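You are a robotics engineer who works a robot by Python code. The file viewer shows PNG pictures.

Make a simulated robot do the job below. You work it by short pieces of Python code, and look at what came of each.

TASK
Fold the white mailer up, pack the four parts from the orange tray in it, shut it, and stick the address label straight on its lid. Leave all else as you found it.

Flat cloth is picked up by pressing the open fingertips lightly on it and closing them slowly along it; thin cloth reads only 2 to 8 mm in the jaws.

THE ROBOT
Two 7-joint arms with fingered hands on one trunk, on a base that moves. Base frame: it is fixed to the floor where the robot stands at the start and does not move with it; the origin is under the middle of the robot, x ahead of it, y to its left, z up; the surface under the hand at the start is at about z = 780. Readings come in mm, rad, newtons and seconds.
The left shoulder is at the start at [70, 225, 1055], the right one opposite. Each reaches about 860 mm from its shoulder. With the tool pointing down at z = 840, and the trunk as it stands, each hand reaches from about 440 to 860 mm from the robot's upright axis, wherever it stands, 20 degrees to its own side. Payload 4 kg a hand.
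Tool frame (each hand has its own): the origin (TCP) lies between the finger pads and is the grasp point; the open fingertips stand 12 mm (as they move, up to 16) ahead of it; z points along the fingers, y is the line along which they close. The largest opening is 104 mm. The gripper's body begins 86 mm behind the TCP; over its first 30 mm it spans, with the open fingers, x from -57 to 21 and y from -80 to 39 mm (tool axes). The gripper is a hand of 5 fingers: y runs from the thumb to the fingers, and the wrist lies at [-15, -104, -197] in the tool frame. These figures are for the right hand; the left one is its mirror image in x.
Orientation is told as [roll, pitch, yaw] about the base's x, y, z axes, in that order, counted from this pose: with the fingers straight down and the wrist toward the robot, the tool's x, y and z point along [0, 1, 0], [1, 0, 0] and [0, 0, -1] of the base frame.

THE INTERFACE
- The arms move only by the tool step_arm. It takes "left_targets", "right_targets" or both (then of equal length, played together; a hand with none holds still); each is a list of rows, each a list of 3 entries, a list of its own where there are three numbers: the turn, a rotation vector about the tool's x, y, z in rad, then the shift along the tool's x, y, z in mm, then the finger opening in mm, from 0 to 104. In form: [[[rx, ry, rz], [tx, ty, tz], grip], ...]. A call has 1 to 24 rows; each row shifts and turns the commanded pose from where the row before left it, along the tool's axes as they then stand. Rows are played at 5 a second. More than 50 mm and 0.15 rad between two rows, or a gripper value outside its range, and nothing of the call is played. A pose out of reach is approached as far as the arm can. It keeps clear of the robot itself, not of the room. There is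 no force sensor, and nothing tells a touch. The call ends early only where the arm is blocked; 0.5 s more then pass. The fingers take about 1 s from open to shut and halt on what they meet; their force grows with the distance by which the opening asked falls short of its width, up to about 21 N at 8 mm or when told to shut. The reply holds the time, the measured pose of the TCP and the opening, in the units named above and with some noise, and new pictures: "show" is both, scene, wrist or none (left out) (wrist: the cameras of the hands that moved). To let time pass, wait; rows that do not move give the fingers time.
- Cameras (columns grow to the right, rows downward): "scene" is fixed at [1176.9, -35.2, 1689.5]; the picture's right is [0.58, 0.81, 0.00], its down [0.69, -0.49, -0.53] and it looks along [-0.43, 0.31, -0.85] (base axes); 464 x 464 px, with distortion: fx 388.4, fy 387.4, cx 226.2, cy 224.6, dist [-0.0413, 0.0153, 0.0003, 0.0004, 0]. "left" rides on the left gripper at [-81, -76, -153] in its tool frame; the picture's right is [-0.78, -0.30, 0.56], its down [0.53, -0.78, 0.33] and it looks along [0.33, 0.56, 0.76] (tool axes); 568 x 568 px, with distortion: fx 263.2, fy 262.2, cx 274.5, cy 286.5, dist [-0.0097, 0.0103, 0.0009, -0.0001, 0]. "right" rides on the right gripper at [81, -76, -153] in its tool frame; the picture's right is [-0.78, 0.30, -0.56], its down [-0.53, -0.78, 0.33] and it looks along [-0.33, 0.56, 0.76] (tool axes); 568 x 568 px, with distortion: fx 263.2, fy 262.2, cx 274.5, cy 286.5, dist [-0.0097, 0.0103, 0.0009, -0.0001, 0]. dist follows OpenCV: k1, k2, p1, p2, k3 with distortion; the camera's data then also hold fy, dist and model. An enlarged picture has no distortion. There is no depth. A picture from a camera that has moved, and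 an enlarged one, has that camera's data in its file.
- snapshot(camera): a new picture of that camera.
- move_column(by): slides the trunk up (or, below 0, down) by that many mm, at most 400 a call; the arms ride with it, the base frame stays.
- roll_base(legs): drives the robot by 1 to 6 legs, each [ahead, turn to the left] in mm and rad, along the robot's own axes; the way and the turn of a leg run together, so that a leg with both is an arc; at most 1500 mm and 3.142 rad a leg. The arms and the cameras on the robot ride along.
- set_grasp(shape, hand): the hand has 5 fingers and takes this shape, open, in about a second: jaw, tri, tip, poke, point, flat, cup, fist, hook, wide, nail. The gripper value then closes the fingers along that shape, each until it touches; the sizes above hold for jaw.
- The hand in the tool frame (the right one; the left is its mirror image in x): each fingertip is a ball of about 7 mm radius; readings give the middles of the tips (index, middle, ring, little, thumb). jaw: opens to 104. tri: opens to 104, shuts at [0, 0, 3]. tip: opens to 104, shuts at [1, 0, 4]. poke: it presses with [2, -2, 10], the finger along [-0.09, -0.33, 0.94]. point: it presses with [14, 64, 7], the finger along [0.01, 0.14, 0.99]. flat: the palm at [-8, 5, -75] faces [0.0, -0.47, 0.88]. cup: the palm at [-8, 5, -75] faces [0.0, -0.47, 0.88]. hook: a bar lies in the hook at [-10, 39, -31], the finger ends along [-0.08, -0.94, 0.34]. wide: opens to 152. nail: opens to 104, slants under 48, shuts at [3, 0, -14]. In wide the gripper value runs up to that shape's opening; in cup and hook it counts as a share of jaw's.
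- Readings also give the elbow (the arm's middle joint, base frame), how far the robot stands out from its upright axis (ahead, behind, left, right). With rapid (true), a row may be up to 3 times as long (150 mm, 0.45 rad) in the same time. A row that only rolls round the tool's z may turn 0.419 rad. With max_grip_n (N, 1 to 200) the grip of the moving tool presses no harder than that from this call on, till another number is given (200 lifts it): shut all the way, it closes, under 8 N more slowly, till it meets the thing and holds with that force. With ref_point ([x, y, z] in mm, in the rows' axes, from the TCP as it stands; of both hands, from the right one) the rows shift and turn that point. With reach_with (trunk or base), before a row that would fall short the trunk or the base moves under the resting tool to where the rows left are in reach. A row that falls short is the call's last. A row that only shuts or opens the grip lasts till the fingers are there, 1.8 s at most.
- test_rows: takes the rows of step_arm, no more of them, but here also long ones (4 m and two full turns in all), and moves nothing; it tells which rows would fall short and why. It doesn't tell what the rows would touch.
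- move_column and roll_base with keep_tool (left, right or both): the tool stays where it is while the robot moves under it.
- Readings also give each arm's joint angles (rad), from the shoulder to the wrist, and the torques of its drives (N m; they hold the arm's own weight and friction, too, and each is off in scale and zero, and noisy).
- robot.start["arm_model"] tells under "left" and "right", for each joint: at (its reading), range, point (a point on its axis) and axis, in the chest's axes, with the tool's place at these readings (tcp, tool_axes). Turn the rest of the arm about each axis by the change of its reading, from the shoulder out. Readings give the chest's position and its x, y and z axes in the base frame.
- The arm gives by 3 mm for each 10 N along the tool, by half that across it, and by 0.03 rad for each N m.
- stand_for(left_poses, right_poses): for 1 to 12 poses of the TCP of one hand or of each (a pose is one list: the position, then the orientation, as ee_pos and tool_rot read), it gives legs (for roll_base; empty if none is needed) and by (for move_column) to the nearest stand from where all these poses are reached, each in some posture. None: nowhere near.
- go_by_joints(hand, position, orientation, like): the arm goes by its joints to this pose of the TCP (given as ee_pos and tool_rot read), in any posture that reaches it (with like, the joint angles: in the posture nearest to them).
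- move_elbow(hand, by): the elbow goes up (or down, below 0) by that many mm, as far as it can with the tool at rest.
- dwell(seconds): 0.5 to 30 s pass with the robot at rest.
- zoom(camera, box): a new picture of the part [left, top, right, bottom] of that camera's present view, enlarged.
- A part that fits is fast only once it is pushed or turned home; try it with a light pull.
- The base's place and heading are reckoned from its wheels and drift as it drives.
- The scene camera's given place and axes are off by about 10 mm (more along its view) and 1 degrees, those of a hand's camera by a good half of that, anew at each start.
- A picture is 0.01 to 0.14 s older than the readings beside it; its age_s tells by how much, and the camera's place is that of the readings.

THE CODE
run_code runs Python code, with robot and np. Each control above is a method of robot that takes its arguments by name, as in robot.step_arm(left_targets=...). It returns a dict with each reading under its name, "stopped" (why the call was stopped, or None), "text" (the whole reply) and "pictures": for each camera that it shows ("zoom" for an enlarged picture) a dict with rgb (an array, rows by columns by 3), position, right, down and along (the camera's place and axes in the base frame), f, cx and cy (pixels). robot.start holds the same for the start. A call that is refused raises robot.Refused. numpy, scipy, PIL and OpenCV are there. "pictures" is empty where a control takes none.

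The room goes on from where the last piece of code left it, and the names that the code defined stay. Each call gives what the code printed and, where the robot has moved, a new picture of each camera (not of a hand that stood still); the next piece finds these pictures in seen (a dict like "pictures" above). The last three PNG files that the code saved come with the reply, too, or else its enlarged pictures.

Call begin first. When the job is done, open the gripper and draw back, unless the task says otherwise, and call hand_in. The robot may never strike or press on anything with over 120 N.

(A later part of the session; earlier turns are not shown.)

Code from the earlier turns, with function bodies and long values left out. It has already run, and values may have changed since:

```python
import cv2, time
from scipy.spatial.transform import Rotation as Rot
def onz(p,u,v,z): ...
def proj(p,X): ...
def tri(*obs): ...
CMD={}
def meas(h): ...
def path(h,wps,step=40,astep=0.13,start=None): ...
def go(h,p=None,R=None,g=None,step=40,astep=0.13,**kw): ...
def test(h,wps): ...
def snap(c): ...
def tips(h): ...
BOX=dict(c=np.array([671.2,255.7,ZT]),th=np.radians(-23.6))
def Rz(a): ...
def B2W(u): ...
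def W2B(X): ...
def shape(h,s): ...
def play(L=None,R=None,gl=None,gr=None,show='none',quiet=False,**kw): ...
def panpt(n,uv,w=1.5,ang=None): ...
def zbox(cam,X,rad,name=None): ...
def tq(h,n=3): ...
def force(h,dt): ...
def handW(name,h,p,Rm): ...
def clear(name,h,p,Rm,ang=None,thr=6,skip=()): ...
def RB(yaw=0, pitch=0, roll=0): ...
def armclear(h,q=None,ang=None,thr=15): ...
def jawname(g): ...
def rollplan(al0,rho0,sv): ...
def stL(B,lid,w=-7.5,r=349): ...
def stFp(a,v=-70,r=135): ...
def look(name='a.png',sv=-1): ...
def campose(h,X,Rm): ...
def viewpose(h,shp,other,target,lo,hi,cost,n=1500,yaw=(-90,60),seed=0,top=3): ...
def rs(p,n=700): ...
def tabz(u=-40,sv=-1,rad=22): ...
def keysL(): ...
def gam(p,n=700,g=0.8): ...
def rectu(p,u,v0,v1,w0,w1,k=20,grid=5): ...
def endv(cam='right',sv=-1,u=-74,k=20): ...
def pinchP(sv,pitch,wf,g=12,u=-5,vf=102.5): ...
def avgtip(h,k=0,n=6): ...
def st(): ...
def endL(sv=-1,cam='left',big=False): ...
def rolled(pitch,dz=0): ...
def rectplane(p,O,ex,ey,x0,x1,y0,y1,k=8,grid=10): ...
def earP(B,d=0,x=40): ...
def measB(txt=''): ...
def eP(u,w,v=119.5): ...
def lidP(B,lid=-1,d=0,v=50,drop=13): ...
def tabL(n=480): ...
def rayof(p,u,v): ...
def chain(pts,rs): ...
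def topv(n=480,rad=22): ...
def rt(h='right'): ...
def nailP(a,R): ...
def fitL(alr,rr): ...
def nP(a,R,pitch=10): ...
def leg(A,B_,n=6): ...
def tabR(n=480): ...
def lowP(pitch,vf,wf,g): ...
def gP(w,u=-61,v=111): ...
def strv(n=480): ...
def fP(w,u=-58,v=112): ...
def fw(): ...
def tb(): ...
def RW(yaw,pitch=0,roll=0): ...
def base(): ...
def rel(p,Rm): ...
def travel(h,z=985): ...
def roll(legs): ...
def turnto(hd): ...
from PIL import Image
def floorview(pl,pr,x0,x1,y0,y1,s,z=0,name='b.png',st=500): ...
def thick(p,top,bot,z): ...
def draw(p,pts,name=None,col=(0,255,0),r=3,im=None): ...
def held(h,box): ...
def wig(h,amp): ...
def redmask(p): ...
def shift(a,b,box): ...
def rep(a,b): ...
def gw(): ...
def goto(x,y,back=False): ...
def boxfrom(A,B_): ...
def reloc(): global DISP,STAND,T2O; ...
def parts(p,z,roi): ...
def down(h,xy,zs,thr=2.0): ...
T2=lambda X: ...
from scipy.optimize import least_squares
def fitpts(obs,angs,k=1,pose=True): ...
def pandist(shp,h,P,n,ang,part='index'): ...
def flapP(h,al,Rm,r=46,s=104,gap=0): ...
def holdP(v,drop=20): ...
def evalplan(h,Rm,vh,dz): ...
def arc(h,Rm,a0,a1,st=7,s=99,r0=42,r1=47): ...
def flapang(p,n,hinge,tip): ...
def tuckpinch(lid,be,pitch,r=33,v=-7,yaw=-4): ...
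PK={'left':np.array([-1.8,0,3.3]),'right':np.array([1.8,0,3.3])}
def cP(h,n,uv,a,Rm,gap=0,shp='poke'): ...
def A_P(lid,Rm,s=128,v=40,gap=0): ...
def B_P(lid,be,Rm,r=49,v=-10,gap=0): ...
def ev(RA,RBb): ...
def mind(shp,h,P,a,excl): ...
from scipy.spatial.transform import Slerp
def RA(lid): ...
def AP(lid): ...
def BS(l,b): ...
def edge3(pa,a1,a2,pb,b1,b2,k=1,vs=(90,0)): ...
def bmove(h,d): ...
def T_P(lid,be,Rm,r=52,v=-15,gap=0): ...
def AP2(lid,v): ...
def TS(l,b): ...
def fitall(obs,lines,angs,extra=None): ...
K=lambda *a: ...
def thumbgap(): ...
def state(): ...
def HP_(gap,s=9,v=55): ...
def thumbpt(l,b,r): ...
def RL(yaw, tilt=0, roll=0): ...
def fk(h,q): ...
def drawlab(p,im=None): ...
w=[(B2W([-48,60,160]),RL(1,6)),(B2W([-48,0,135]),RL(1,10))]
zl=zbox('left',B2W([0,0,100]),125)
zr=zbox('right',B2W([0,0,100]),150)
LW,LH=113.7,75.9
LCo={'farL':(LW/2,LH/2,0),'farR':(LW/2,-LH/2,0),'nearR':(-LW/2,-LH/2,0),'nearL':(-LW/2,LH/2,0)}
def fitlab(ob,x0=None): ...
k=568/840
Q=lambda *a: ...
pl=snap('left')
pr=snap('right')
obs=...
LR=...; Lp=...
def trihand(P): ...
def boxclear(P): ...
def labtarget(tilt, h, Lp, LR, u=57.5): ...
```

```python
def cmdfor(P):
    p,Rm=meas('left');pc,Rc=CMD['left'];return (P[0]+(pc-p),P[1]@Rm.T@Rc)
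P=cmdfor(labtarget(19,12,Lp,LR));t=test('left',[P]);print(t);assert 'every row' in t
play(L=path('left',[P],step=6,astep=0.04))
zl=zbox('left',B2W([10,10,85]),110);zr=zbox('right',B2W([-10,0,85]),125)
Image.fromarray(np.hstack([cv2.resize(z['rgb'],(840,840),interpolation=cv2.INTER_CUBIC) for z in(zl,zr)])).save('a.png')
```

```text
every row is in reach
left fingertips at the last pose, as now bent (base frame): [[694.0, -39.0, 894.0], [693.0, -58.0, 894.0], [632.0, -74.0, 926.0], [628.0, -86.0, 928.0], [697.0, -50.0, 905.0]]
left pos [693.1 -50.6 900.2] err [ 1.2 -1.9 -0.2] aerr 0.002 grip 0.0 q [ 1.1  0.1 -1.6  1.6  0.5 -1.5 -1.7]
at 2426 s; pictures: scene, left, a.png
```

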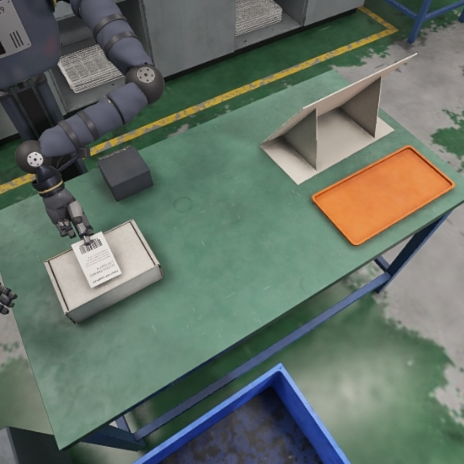

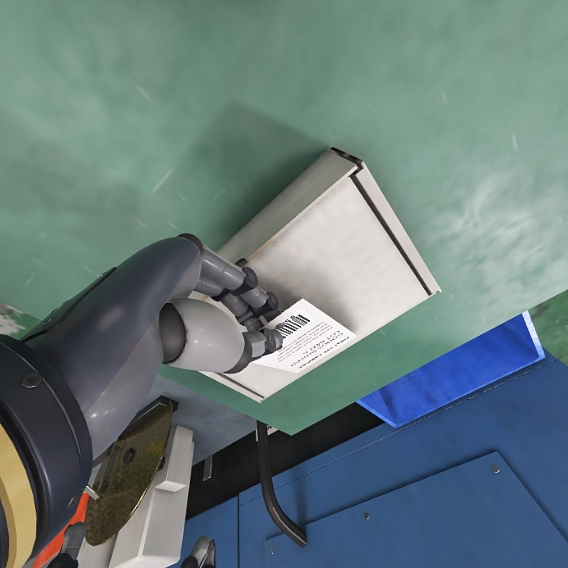

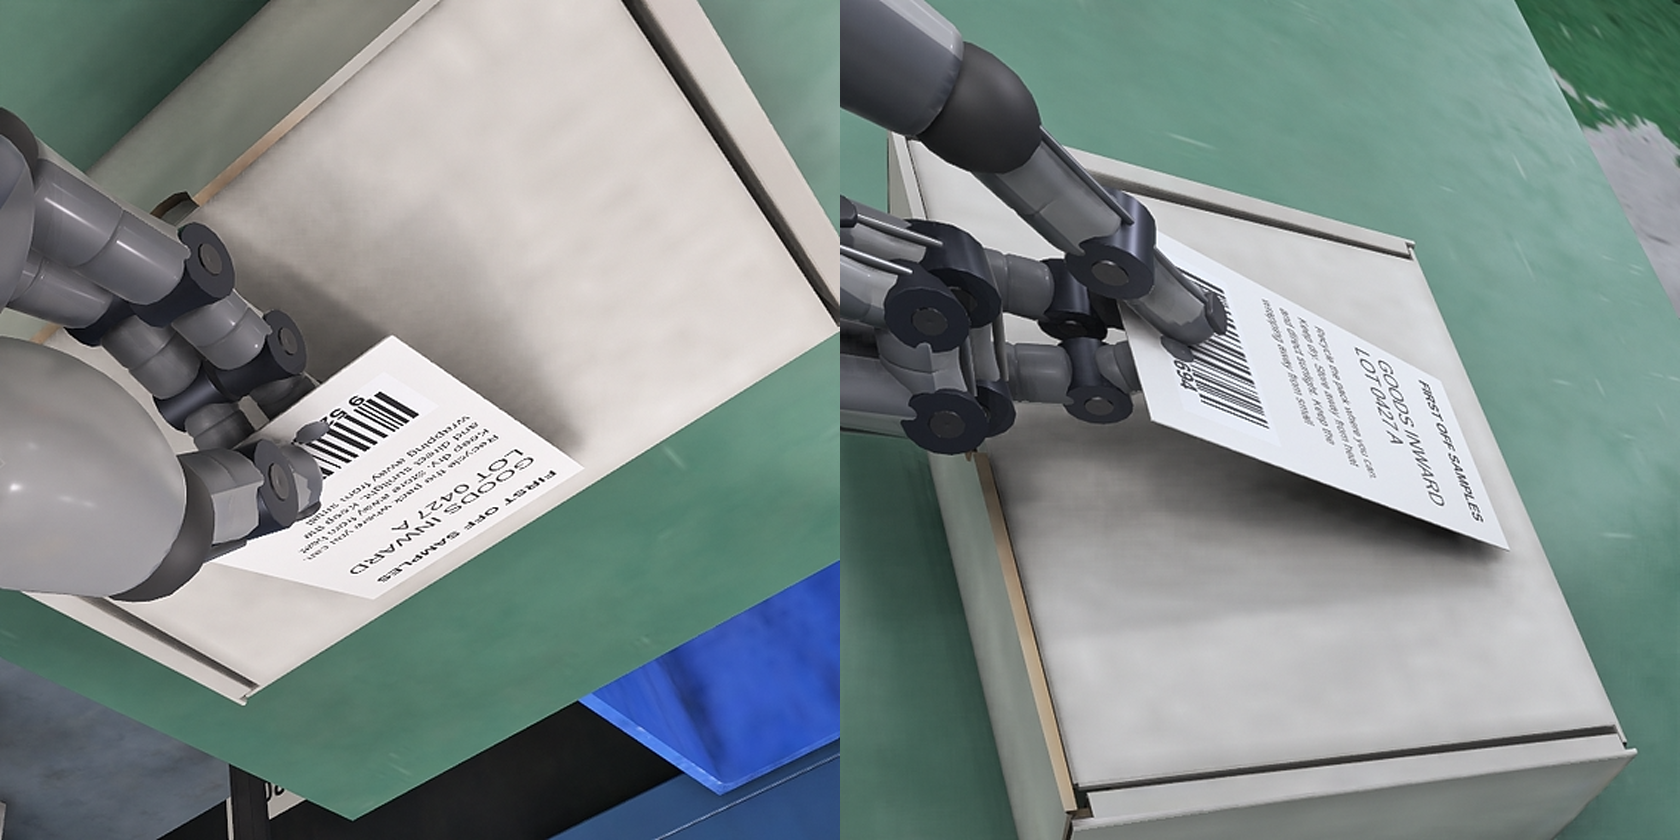

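```python
obs=[(zl,'lid',(150,107),0,Q(837,328)),(zl,'lid',(150,-107),0,Q(259,688)),(zr,'lid',(150,107),0,Q(571,259)),(zr,'lid',(150,-107),0,Q(772,725)),(zr,'lid',(299,-107),0,Q(234,787)),(zl,'F',(-149,10),0,Q(187,192)),(zr,'F',(-149,-10),0,Q(136,457)),(zr,'F',(-149,-115.5),0,Q(225,810)),(zr,'lid',(299,107),0,Q(76,170))]
fitall(obs,[],['B','lid'])
print('hinge tri',W2B(tri((zl,*Q(837,328)),(zr,*Q(571,259)))[0]).round(1),W2B(tri((zl,*Q(259,688)),(zr,*Q(772,725)))[0]).round(1))
Lp,LR=fitlab([(zl,'nearL',Q(391,335)),(zl,'farL',Q(584,467)),(zl,'farR',Q(375,599)),(zr,'farL',Q(594,360)),(zr,'farR',Q(669,550)),(zr,'nearR',Q(313,421))])
print('knuckles',W2B(tri((zl,*Q(282,340)),(zr,*Q(238,318)))[0]).round(1),W2B(tips('left')).round(1),boxclear(meas('left')))
```

```text
[734.3 -45.4   0.8  90.3  95.3] res [-0.3 -0.1 -0.6 -0.7  2.9 -0.2  1.4 -2.1 -0.   3.5 -0.2  0.8 -0.2 -3.9  0.2 -0.2 -0.3 -0.4]
hinge tri [ 73.6 106.8  77.3] [  75.6 -107.7   76. ]
label centre (box) [  2.   -3.9 106.1] yaw rel -0.0 pitch 19.2 roll 1.8 res [-1.9  0.5  1.7 -0.1 -0.2 -1.7  2.   2.6 -0.4 -2.3 -0.3 -0.7]
{'farL': [56.1, 34.0, 88.6], 'farR': [55.3, -41.8, 86.3], 'nearR': [-52.1, -41.8, 123.6], 'nearL': [-51.3, 34.0, 125.9]}
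knuckles [-52.7  10.8 104.1] [[ -39.4    4.3  114.8]
 [ -40.6  -14.2  113.8]
 [-101.5  -29.4  145.9]
 [-106.4  -41.3  147.5]
 [ -36.6   -6.5  124.7]] {'middle': 18.1, 'ring': 23.2}
at 2426 s; pictures: none, as the robot has not moved
```

```python
for p,pts in((zl,[(837,328),(259,688),(584,467),(375,599)]),(zr,[(571,259),(772,725),(594,360),(669,550)])):
    print([W2B(onz(p,*Q(*a),z)).round(1)[:2].tolist() for a,z in zip(pts,(856.5,856.5,867.5,867.5))])
Pm=labtarget(18,3.5,Lp,LR);P=cmdfor(Pm);P=(P[0],Slerp([0,1],Rot.from_matrix([CMD['left'][1],P[1]]))(0.7).as_matrix());print(W2B(P[0])-W2B(CMD['left'][0]),boxclear(Pm))
play(L=path('left',[P],step=3,astep=0.02))
zl=zbox('left',B2W([25,10,80]),110);zr=zbox('right',B2W([0,0,85]),125)
Image.fromarray(np.hstack([cv2.resize(z['rgb'],(840,840),interpolation=cv2.INTER_CUBIC) for z in(zl,zr)])).save('a.png')
```

```text
[[76.3, 107.3], [77.3, -107.9], [56.1, 32.3], [56.6, -42.9]]
[[72.9, 106.4], [73.2, -108.9], [55.8, 38.5], [53.9, -45.6]]
[  1.1   3.9 -10.3] {'index': 23.6, 'middle': 7.2, 'ring': 12.8}
left pos [692.5 -43.8 888.6] err [-0.5  1.  -1.5] aerr 0.008 grip 0.0 q [ 1.1  0.1 -1.6  1.6  0.5 -1.4 -1.7]
at 2432 s; pictures: scene, left, a.png
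```

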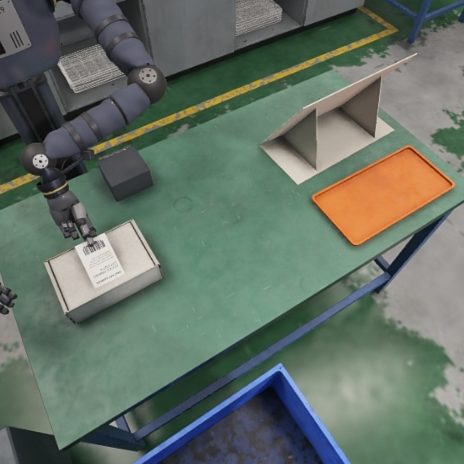

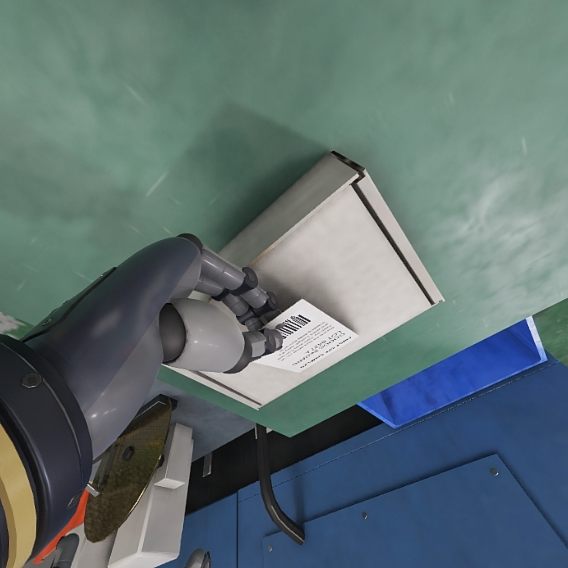

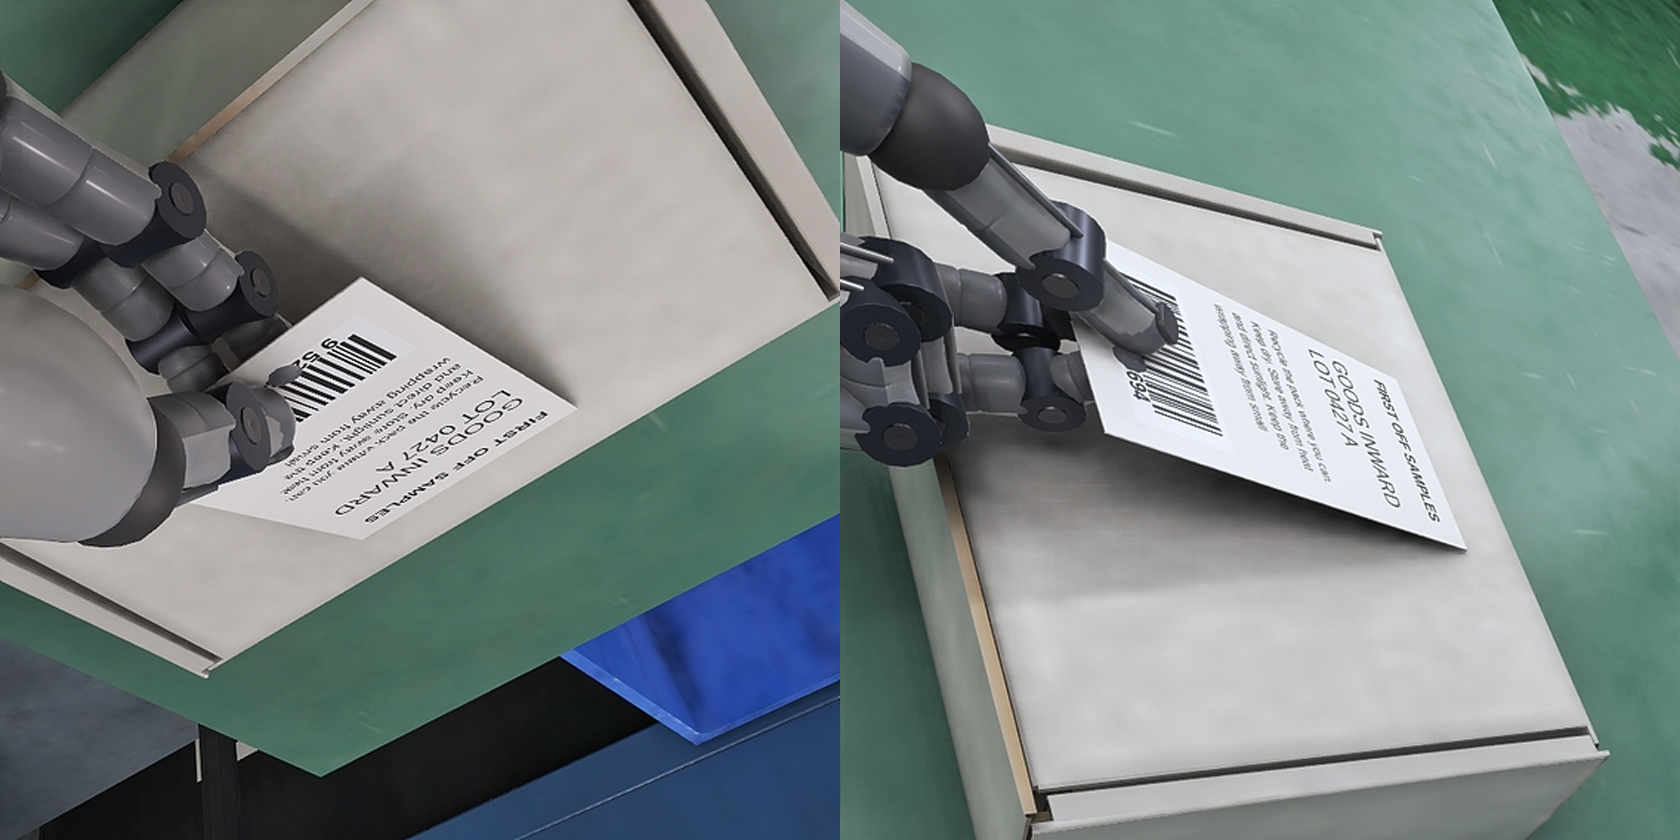

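```python
import inspect
pl=snap('left');pr=snap('right');S=snap('scene')
im=Image.new('RGB',(1600,568))
im.paste(Image.fromarray(pl['rgb']),(0,0));im.paste(Image.fromarray(pr['rgb']),(568,0));im.paste(Image.fromarray(S['rgb']),(1136,0));im.save('a.png')
zs=zbox('scene',B2W([0,0,75]),170,'b.png')
print(meas('left'),W2B(tips('left')).round(1))
```

```text
(array([692.5, -43.8, 888.6]), array([[-0. , -0.3,  0.9],
       [-1. ,  0. ,  0. ],
       [-0. , -0.9, -0.3]])) [[ -40.8   11.2  102.3]
 [ -40.5   -6.4  102.1]
 [-102.1  -22.5  134. ]
 [-107.1  -34.3  135.7]
 [ -37.2    0.4  113.2]]
at 2436 s; pictures: a.png, b.png
```

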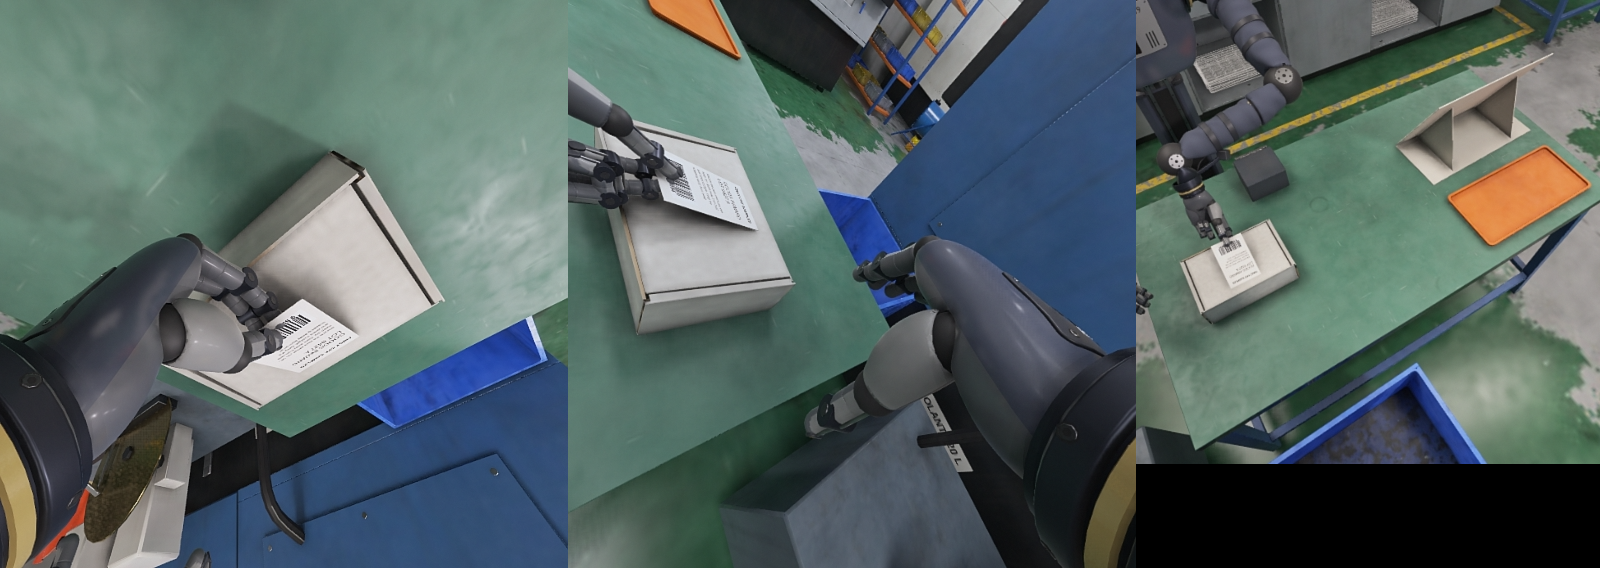

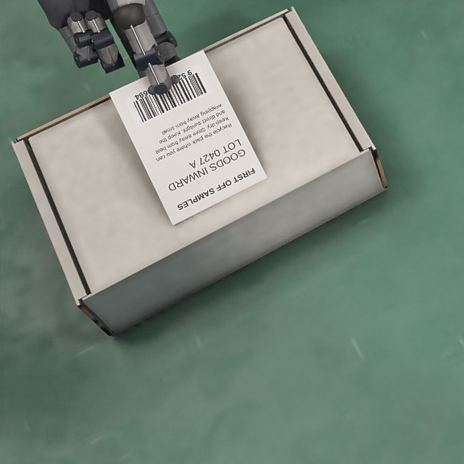

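```python
def hh2(Pl,Pr,nr='poke'):
    A=trihand(Pl);Bh=handW(nr,'right',*Pr);best=(1e9,)
    for k,a in A.items():
        for l,b in Bh.items():
            d=(np.linalg.norm(a[:,None,:3]-b[None,:,:3],axis=2)-a[:,None,3]-b[None,:,3]).min()
            if d<best[0]: best=(round(d),k,l)
    return best
def pk(u,v,w,Rm,h='right'): return (B2W([u,v,w+7])-Rm@PK[h],Rm)
for yaw in [30,45,60,75,90]:
  for pit in [0,12]:
    Rm=RB(yaw,pit);P=pk(50,0,79,Rm)
    r=robot.test_rows if False else None
    print(yaw,pit,hh2(meas('left'),P),clear('poke','right',*P,thr=10), end=' ')
    try: print(test('right',[(P[0]+[0,0,60],Rm),P]))
    except Exception as e: print(e)
```

```text
30 0 (39, 'thumb', 'thumb') [('index', 'lid', 4)] every row is in reach
right fingertips at the last pose, as now bent (base frame): [[832.0, -12.0, 866.0], [843.0, -26.0, 865.0], [852.0, -39.0, 869.0], [858.0, -55.0, 888.0], [735.0, -77.0, 867.0]]
30 12 (20, 'wrist', 'cam') [('index', 'lid', 5)] every row is in reach
right fingertips at the last pose, as now bent (base frame): [[831.0, -13.0, 878.0], [842.0, -26.0, 877.0], [850.0, -40.0, 882.0], [853.0, -58.0, 899.0], [736.0, -77.0, 855.0]]
45 0 (41, 'wrist', 'cam') [('index', 'lid', 4)] every row is in reach
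right fingertips at the last pose, as now bent (base frame): [[822.0, -1.0, 866.0], [836.0, -12.0, 865.0], [848.0, -22.0, 869.0], [858.0, -36.0, 888.0], [745.0, -89.0, 867.0]]
45 12 (15, 'wrist', 'cam') [('index', 'lid', 5)] every row is in reach
right fingertips at the last pose, as now bent (base frame): [[821.0, -2.0, 878.0], [835.0, -12.0, 877.0], [847.0, -23.0, 882.0], [854.0, -40.0, 899.0], [746.0, -89.0, 855.0]]
60 0 (43, 'wrist', 'cam') [('index', 'lid', 4)] every row is in reach
right fingertips at the last pose, as now bent (base frame): [[810.0, 7.0, 866.0], [825.0, 0.0, 865.0], [840.0, -7.0, 869.0], [853.0, -18.0, 888.0], [758.0, -98.0, 867.0]]
60 12 (33, 'wrist', 'cam') [('index', 'lid', 5)] every row is in reach
right fingertips at the last pose, as now bent (base frame): [[809.0, 6.0, 878.0], [825.0, -1.0, 877.0], [839.0, -8.0, 882.0], [850.0, -23.0, 899.0], [758.0, -97.0, 855.0]]
75 0 (59, 'thumb', 'thumb') [('index', 'lid', 4)] every row is in reach
right fingertips at the last pose, as now bent (base frame): [[795.0, 11.0, 866.0], [812.0, 9.0, 865.0], [828.0, 6.0, 869.0], [844.0, -1.0, 888.0], [773.0, -104.0, 867.0]]
75 12 (59, 'thumb', 'thumb') [('index', 'lid', 5)] every row is in reach
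right fingertips at the last pose, as now bent (base frame): [[795.0, 10.0, 878.0], [812.0, 8.0, 877.0], [828.0, 4.0, 882.0], [842.0, -7.0, 899.0], [773.0, -103.0, 855.0]]
90 0 (63, 'thumb', 'thumb') [('index', 'lid', 4)] every row is in reach
right fingertips at the last pose, as now bent (base frame): [[780.0, 12.0, 866.0], [797.0, 14.0, 865.0], [813.0, 15.0, 869.0], [830.0, 13.0, 888.0], [788.0, -105.0, 867.0]]
90 12 (64, 'thumb', 'thumb') [('index', 'lid', 5)] every row is in reach
right fingertips at the last pose, as now bent (base frame): [[780.0, 11.0, 878.0], [797.0, 13.0, 877.0], [813.0, 13.0, 881.0], [831.0, 7.0, 899.0], [788.0, -104.0, 855.0]]
at 2443 s; pictures: scene
```

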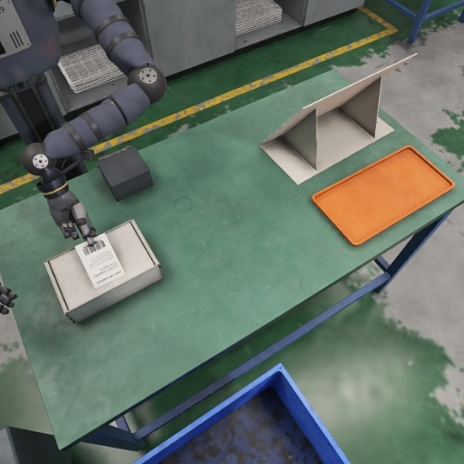

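```python
shape('right','poke')
Rp=RB(75,0)
P=pk(50,0,79+30,Rp)
ps=path('right',[(B2W([45,-150,175]),Rp),(P[0]+[0,0,25],Rp),P],step=30)
print(min(hh2(meas('left'),p)[0] for p in ps))
play(R=ps)
print(W2B(tips('right')).round(1), armclear('right'))
pr=snap('right');S=snap('scene')
zl=zbox('left',B2W([40,0,80]),90);zr=zbox('right',B2W([30,0,80]),110)
im=Image.new('RGB',(1680,840));im.paste(Image.fromarray(zl['rgb']).resize((840,840),Image.LANCZOS),(0,0));im.paste(Image.fromarray(zr['rgb']).resize((840,840),Image.LANCZOS),(840,0));im.save('a.png')
```

```text
67
right pos [786.8 -43.6 896.3] err [ 0.7  1.5 -3. ] aerr 0.003 grip 0.0 q [ 1.1  0.3 -1.   0.9  1.4 -1.1 -0.8]
[[ 50.9   1.9 112.9]
 [ 60.   -5.5 162.9]
 [ 74.8 -13.5 171.6]
 [ 85.5 -17.  178.7]
 [ 46.5  -0.8 156.7]] []
at 2449 s; pictures: scene, right, a.png
```

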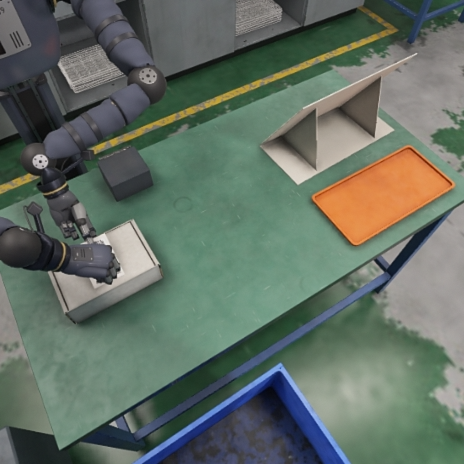

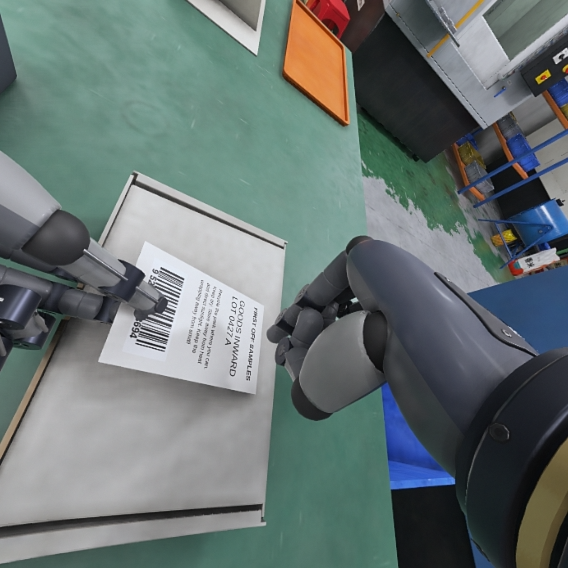

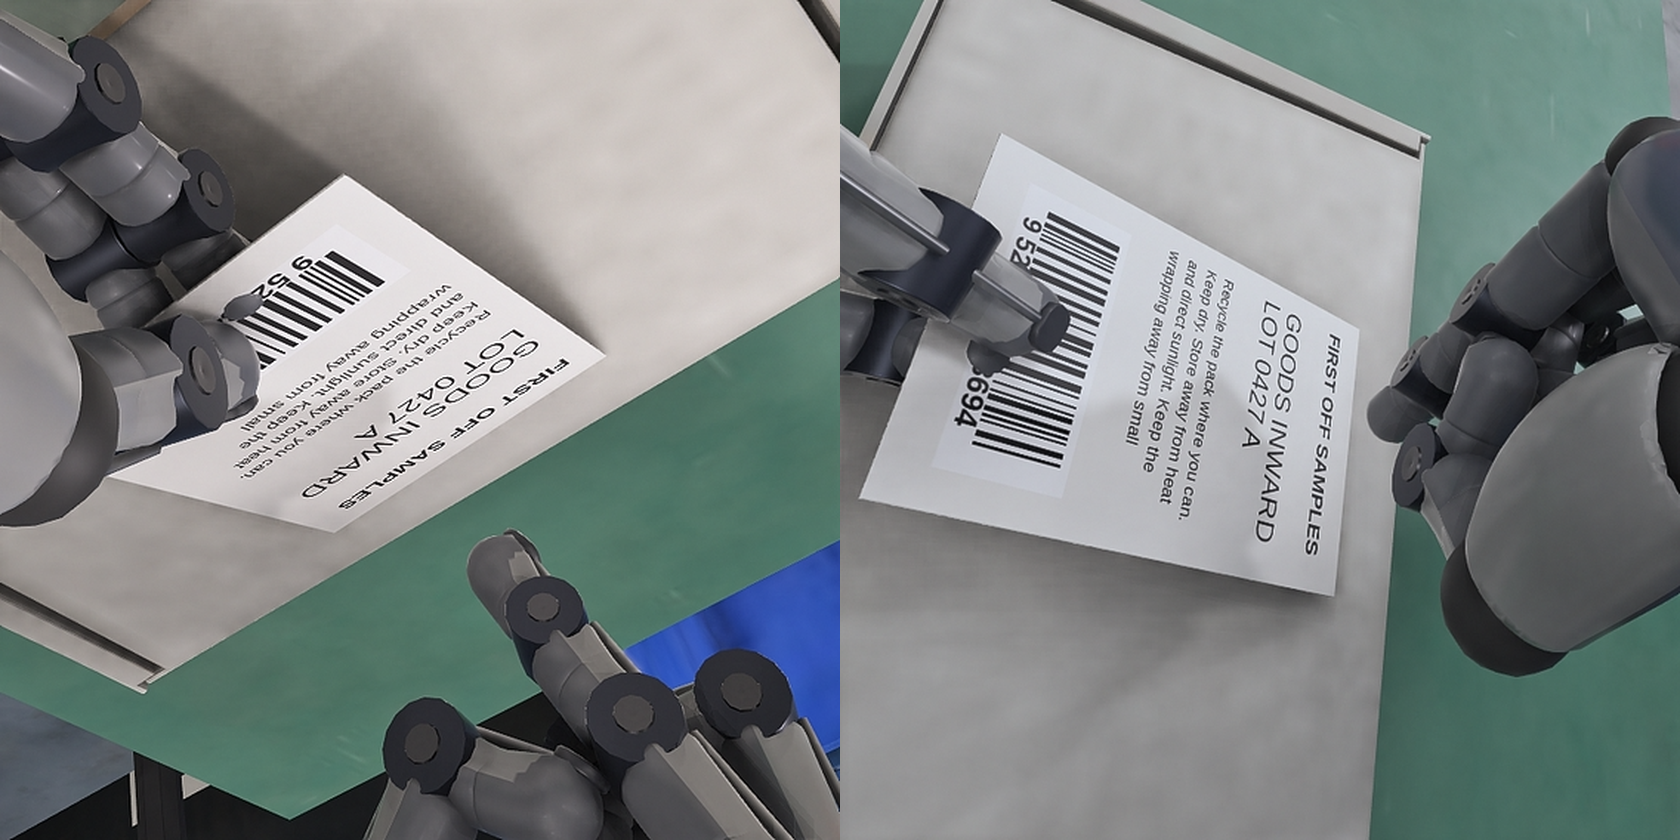

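```python
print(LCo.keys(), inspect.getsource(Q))
k=568/840
def q(a,b): return (a*k,b*k)
ks=list(LCo.keys());print(LCo)
Z=780+76.5
for nm,z,pts in [('R',zr,dict(farL=(519,328),farR=(494,596),h1=(584,160),h2=(528,840),e1=(572,156),e2=(250,8))),('L',zl,dict(farL=(605,356),farR=(336,532),h1=(840,279),h2=(165,672)))]:
    W={n:W2B(onz(z,*q(*p),Z)) for n,p in pts.items()}
    ang=lambda a,b: np.degrees(np.arctan2(-(W[a]-W[b])[0],(W[a]-W[b])[1]))
    print(nm,{n:w.round(1).tolist() for n,w in W.items()},'far',ang('farL','farR'),'hinge',ang('h1','h2'))
```

```text
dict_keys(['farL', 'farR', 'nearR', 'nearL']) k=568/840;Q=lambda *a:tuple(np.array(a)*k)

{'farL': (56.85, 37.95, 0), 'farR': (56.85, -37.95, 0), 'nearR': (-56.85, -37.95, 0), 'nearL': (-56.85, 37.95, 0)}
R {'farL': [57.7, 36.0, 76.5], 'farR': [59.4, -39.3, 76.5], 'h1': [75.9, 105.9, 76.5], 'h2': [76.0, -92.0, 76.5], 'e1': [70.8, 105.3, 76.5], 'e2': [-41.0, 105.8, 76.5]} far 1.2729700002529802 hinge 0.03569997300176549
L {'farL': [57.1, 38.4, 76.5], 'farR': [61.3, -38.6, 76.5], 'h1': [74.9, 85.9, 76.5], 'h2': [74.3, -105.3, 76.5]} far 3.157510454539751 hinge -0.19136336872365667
at 2449 s; pictures: none, as the robot has not moved
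```

```python
ob=[(zr,'nearL',q(162,134)),(zr,'farL',q(519,328)),(zr,'farR',q(494,596)),(zr,'nearR',q(20,498)),(zl,'farL',q(605,356)),(zl,'farR',q(336,532)),(zl,'nearL',q(344,175))]
Lp,LR=fitlab(ob)
print('right only');fitlab(ob[:4])
for n,a,b in [('farL',ob[1],ob[4]),('farR',ob[2],ob[5]),('nearL',ob[0],ob[6])]:
    X=tri((a[0],*a[2]),(b[0],*b[2]));print(n,X if not isinstance(X,np.ndarray) else W2B(X))
```

```text
label centre (box) [ 4.5  0.1 92.6] yaw rel -0.8 pitch 16.8 roll -1.8 res [ 0.3  0.   0.5 -0.2 -0.  -0.8  0.8 -0.7 -0.4  0.5 -1.2 -0.2 -1.4  0. ]
{'farL': [59.1, 37.2, 75.1], 'farR': [58.8, -38.6, 77.4], 'nearR': [-50.1, -37.1, 110.2], 'nearL': [-49.7, 38.8, 107.9]}
right only
label centre (box) [ 4.1 -0.7 93.7] yaw rel -0.9 pitch 17.3 roll -2.3 res [-0.2 -0.1  0.1  0.2 -0.1 -0.1  0.1  0. ]
{'farL': [58.5, 36.4, 75.4], 'farR': [58.3, -39.4, 78.3], 'nearR': [-50.3, -37.8, 112.0], 'nearL': [-50.1, 38.0, 109.1]}
farL (array([793.1,  -7. , 854.2]), [0.5, 0.5])
farR (array([795. , -83.2, 856.6]), [0.9, 0.9])
nearL (array([684.3,  -6.9, 887.9]), [0.6, 0.6])
at 2449 s; pictures: none, as the robot has not moved
```

```python
P=pk(52,-1.5,79+12,Rp);go('right',P[0],P[1],step=15)
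print(W2B(tips('right'))[0].round(1))
t0=tq('right',3)
for w in [86,84,82.5,81,79.5]:
    P=pk(52,-1.5,w,Rp);go('right',P[0],P[1],quiet=True);f=force('right',tq('right',2)-t0)
    print(w,W2B(tips('right'))[0].round(1),f.round(1))
    if f[2]<-1.3: break
zl=zbox('left',B2W([40,0,80]),90);zr=zbox('right',B2W([30,0,80]),110)
def two(a,b,name='a.png'):
    im=Image.new('RGB',(1680,840));im.paste(Image.fromarray(a['rgb']).resize((840,840),Image.LANCZOS),(0,0));im.paste(Image.fromarray(b['rgb']).resize((840,840),Image.LANCZOS),(840,0));im.save(name)
two(zl,zr)
```

```text
right pos [789.9 -46.1 879.1] err [ 1.8  0.4 -2.2] aerr 0.003 grip 0.0 q [ 1.1  0.2 -1.   0.9  1.4 -1.1 -0.9]
[53.9 -0.6 95.7]
86 [53.9 -2.  91.4] [-0.9 -0.5  0.7]
84 [53.6 -1.  89.9] [ 0.2  0.1 -0.5]
82.5 [53.7 -1.2 89.4] [ 0.5  1.  -0.2]
81 [53.3 -0.5 88.4] [-0.6  0.   0.2]
79.5 [52.7 -1.  86.6] [-1.   0.1 -0.7]
at 2459 s; pictures: scene, right, a.png
```

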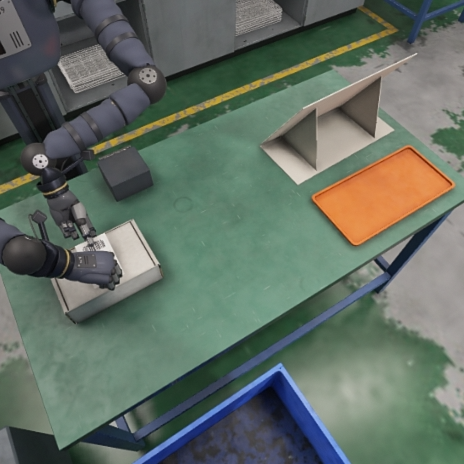

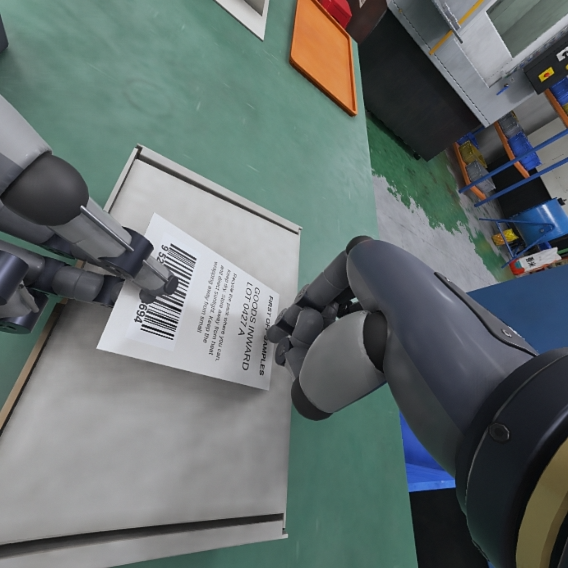

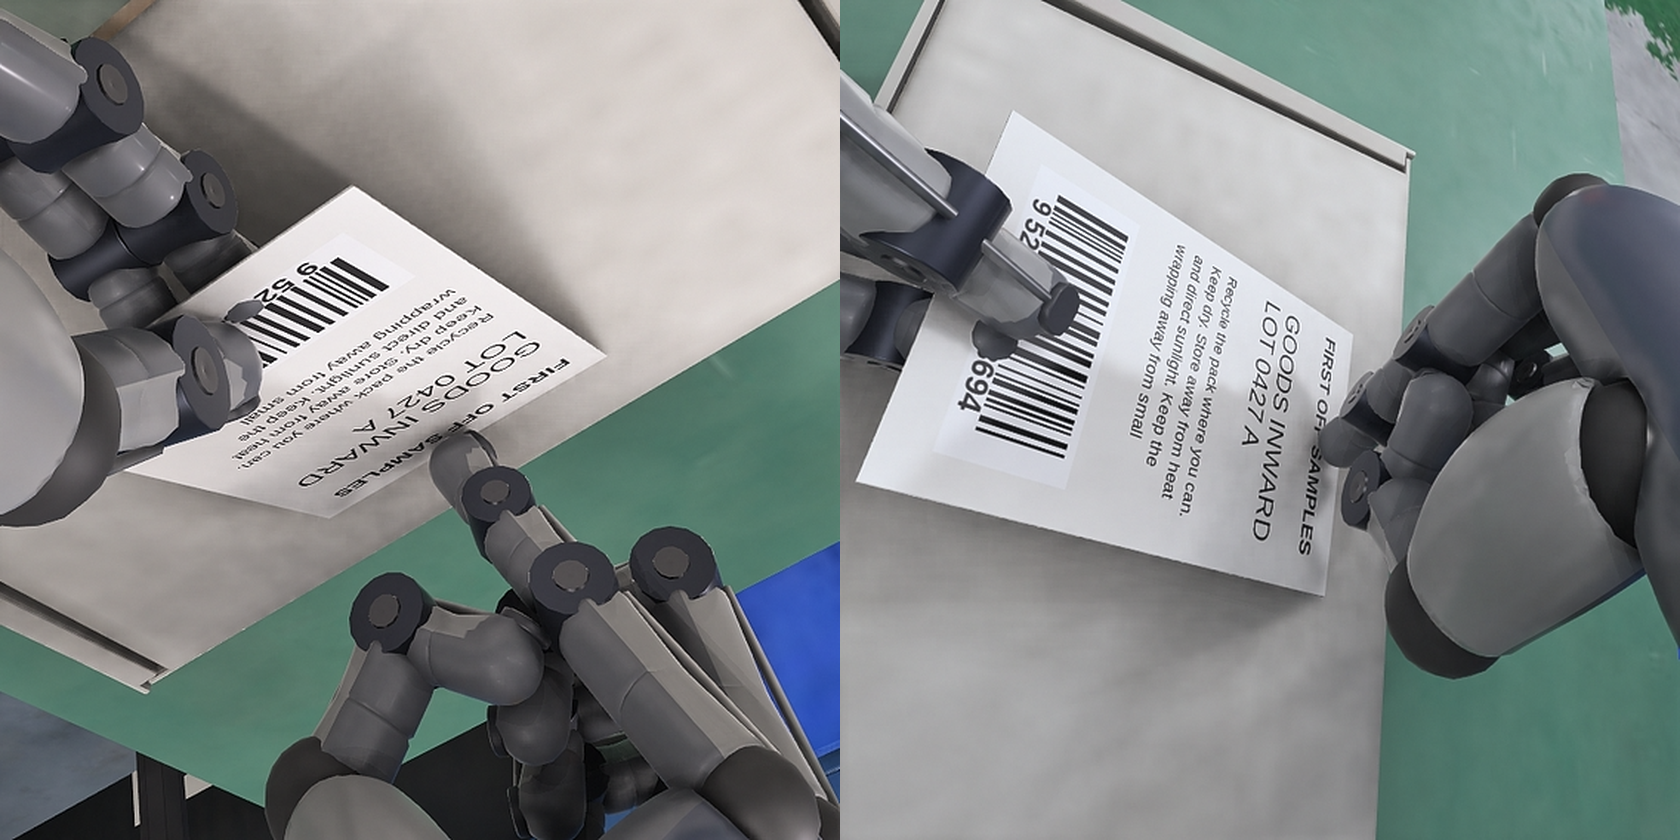

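```python
ob=[(zr,'nearL',q(173,110)),(zr,'farL',q(512,334)),(zr,'farR',q(485,596)),(zr,'nearR',q(16,482)),(zl,'farL',q(606,356)),(zl,'farR',q(329,517)),(zl,'nearL',q(352,185))]
Lp,LR=fitlab(ob);fitlab(ob[:4])
for nm,z,pts in [('R',zr,dict(farL=(512,334),farR=(485,596),h1=(569,173),h2=(533,840))),('L',zl,dict(farL=(606,356),farR=(329,517),h1=(840,280),h2=(166,672)))]:
    W={n:W2B(onz(z,*q(*p),Z)) for n,p in pts.items()}
    ang=lambda a,b: np.degrees(np.arctan2(-(W[a]-W[b])[0],(W[a]-W[b])[1]))
    print(nm,{n:w.round(1).tolist() for n,w in W.items()},'far',ang('farL','farR'),'hinge',ang('h1','h2'))
```

```text
label centre (box) [ 3.9  0.5 92.4] yaw rel -1.2 pitch 18.0 roll 0.6 res [-0.1  0.6  0.2 -0.3 -0.5 -0.8  0.6 -0.8 -0.4  0.5 -0.7  0.2 -0.8  0.2]
{'farL': [58.8, 37.3, 75.2], 'farR': [57.0, -38.6, 74.4], 'nearR': [-51.1, -36.4, 109.7], 'nearL': [-49.3, 39.5, 110.4]}
label centre (box) [ 3.6 -0.5 94.3] yaw rel -1.2 pitch 18.7 roll -0.0 res [-0.2 -0.1  0.1  0.  -0.1  0.1  0.1 -0. ]
{'farL': [58.2, 36.2, 76.1], 'farR': [56.6, -39.6, 76.1], 'nearR': [-51.1, -37.3, 112.6], 'nearL': [-49.5, 38.6, 112.5]}
R {'farL': [57.7, 36.0, 76.5], 'farR': [56.5, -39.6, 76.5], 'h1': [76.0, 106.8, 76.5], 'h2': [75.9, -91.8, 76.5]} far -0.9435826982836759 hinge -0.013956788851655072
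L {'farL': [56.8, 38.4, 76.5], 'farR': [54.8, -36.4, 76.5], 'h1': [74.8, 85.7, 76.5], 'h2': [73.9, -105.4, 76.5]} far -1.508447635820692 hinge -0.2777459581318701
at 2459 s; pictures: none, as the robot has not moved
```

```python
c=B2W([50,-1,78]);dR=Rz(np.radians(1.0));p,Rm=CMD['left']
go('left',c+dR@(p-c),dR@Rm)
P=pk(52,-1.5,78,Rp);go('right',P[0],P[1],quiet=True);f=force('right',tq('right',2)-t0);print(W2B(tips('right'))[0].round(1),f.round(1))
zl=zbox('left',B2W([40,0,80]),90);zr=zbox('right',B2W([30,0,80]),110);two(zl,zr)
```

```text
left pos [693.2 -46.6 889.3] err [ 0.2 -0.2 -0.8] aerr 0.009 grip 0.0 q [ 1.1  0.1 -1.6  1.6  0.5 -1.4 -1.7]
[52.7  1.5 85.1] [-0.8  0.7 -2.9]
at 2461 s; pictures: scene, a.png
```

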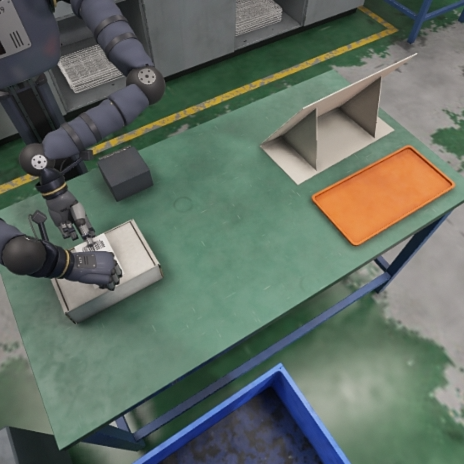

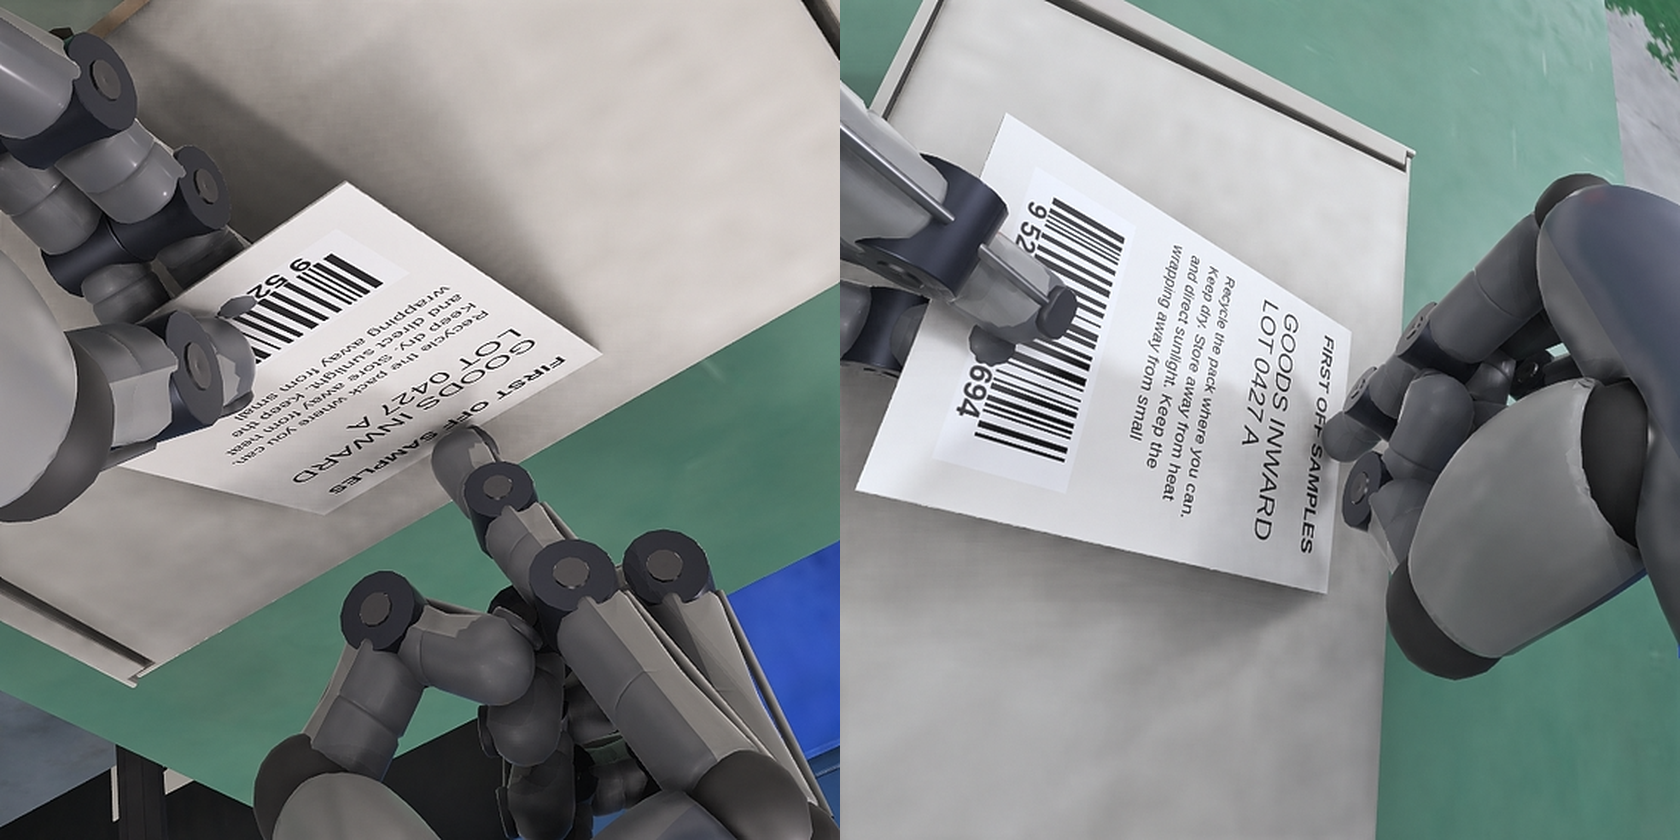

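```python
ob=[(zr,'nearL',q(166,113)),(zr,'farL',q(510,331)),(zr,'farR',q(487,593)),(zr,'nearR',q(15,489)),(zl,'farL',q(601,354)),(zl,'farR',q(323,515)),(zl,'nearL',q(346,181))]
Lp,LR=fitlab(ob)
ps=path('left',[bmove('left',[0,0,3])],step=1.5)
play(L=ps+[ps[-1]]*3,gl=12,max_grip_n=200)
print(W2B(tips('left')).round(1))
zl=zbox('left',B2W([40,0,80]),90);zr=zbox('right',B2W([30,0,80]),110);two(zl,zr)
```

```text
label centre (box) [ 3.7 -0.2 92.2] yaw rel -0.3 pitch 18.0 roll 0.2 res [-0.2  0.6 -0.1 -0.1 -0.6 -0.5  0.5 -0.7 -0.   0.5 -0.2  0.2 -0.5  0.3]
{'farL': [58.0, 37.4, 74.8], 'farR': [57.4, -38.5, 74.5], 'nearR': [-50.7, -37.8, 109.7], 'nearL': [-50.1, 38.1, 110.0]}
left pos [692.8 -46.1 893.3] err [-0.2  0.3  0.2] aerr 0.008 grip 11.6 q [ 1.1  0.1 -1.6  1.6  0.5 -1.5 -1.7]
[[-42.5   8.9  99.6]
 [-42.1  -7.6  99.6]
 [-92.1 -25.7 138.8]
 [-97.8 -37.6 141.5]
 [-33.8  -0.7 125.4]]
at 2463 s; pictures: scene, left, a.png
```

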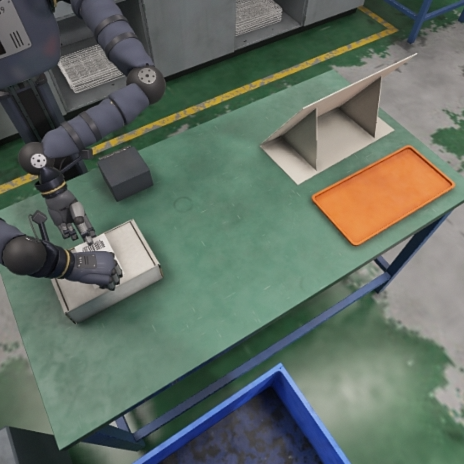

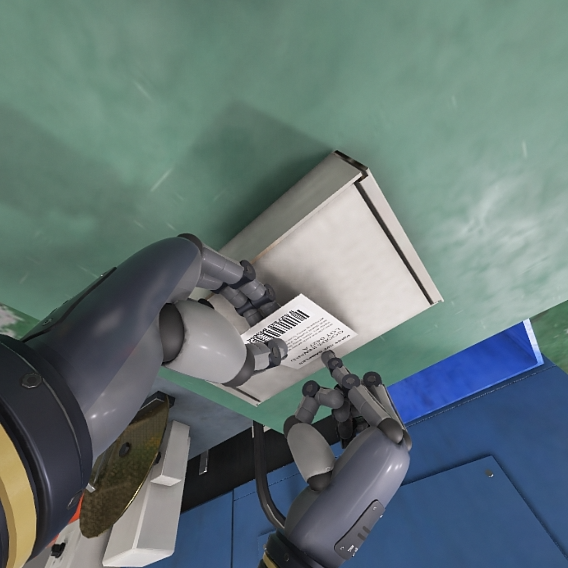

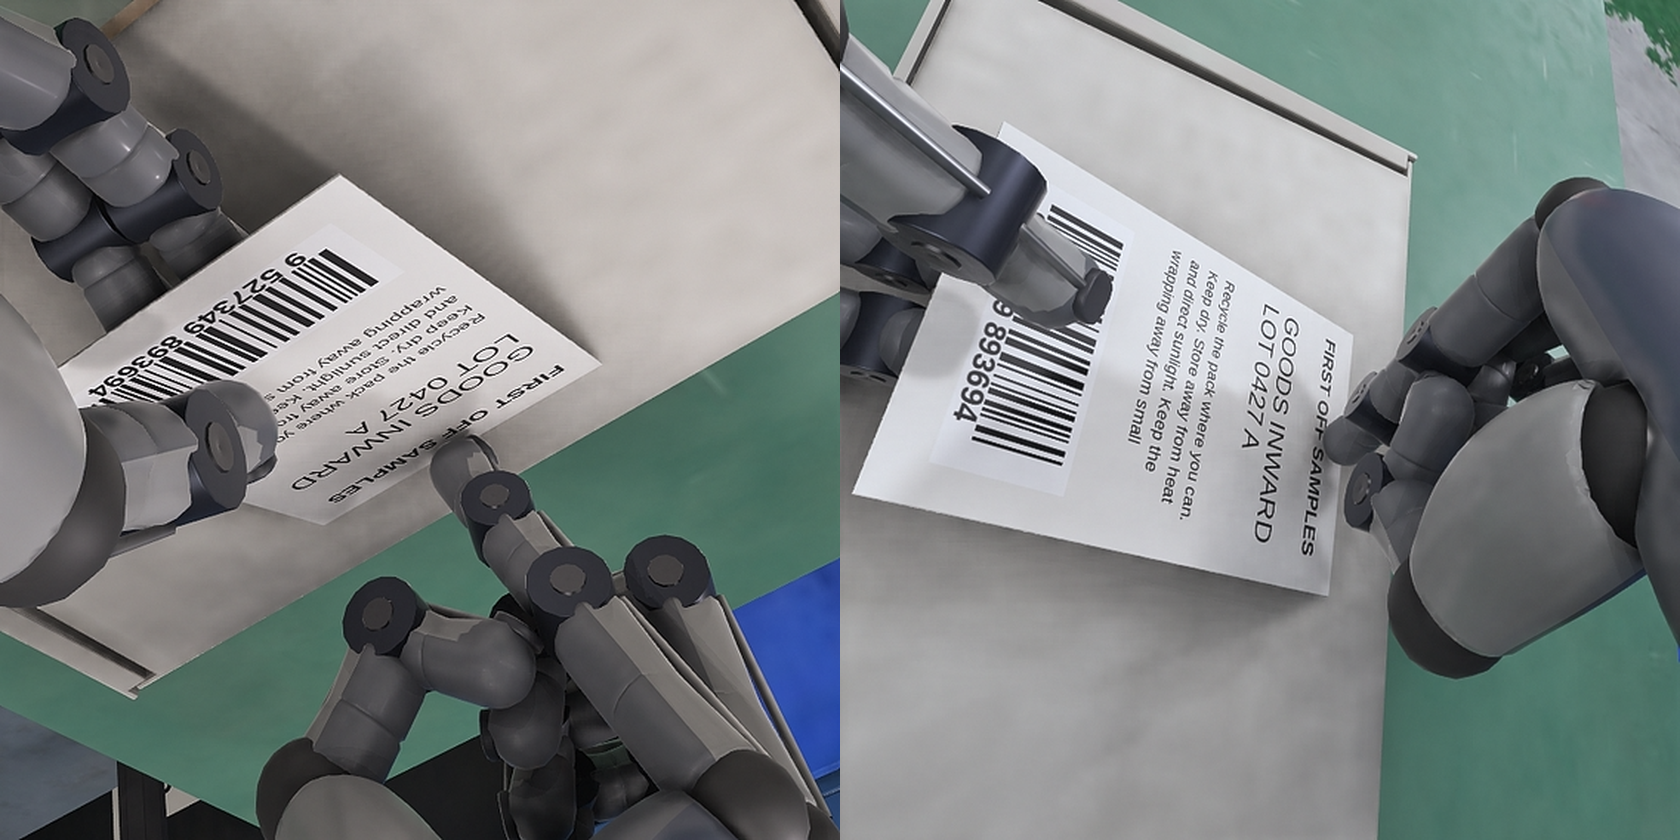

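```python
ps=path('left',[bmove('left',[-26,0,-3])],step=2)
play(L=ps)
print(W2B(tips('left')).round(1), W2B(tips('right'))[0].round(1), force('right',tq('right',2)-t0).round(1))
zl=zbox('left',B2W([10,0,80]),110);zr=zbox('right',B2W([10,0,80]),120);two(zl,zr)
```

```text
left pos [665.9 -45.4 892.3] err [-1.1  1.4  2.2] aerr 0.008 grip 11.6 q [ 1.1  0.1 -1.6  1.7  0.5 -1.5 -1.6]
[[ -69.4   10.    98.6]
 [ -69.    -6.5   98.6]
 [-117.2  -24.9  137.2]
 [-123.8  -35.8  140. ]
 [ -60.7    0.4  124.4]] [53.9  1.1 84.2] [ 0.4  0.9 -0.4]
at 2467 s; pictures: scene, left, a.png
```

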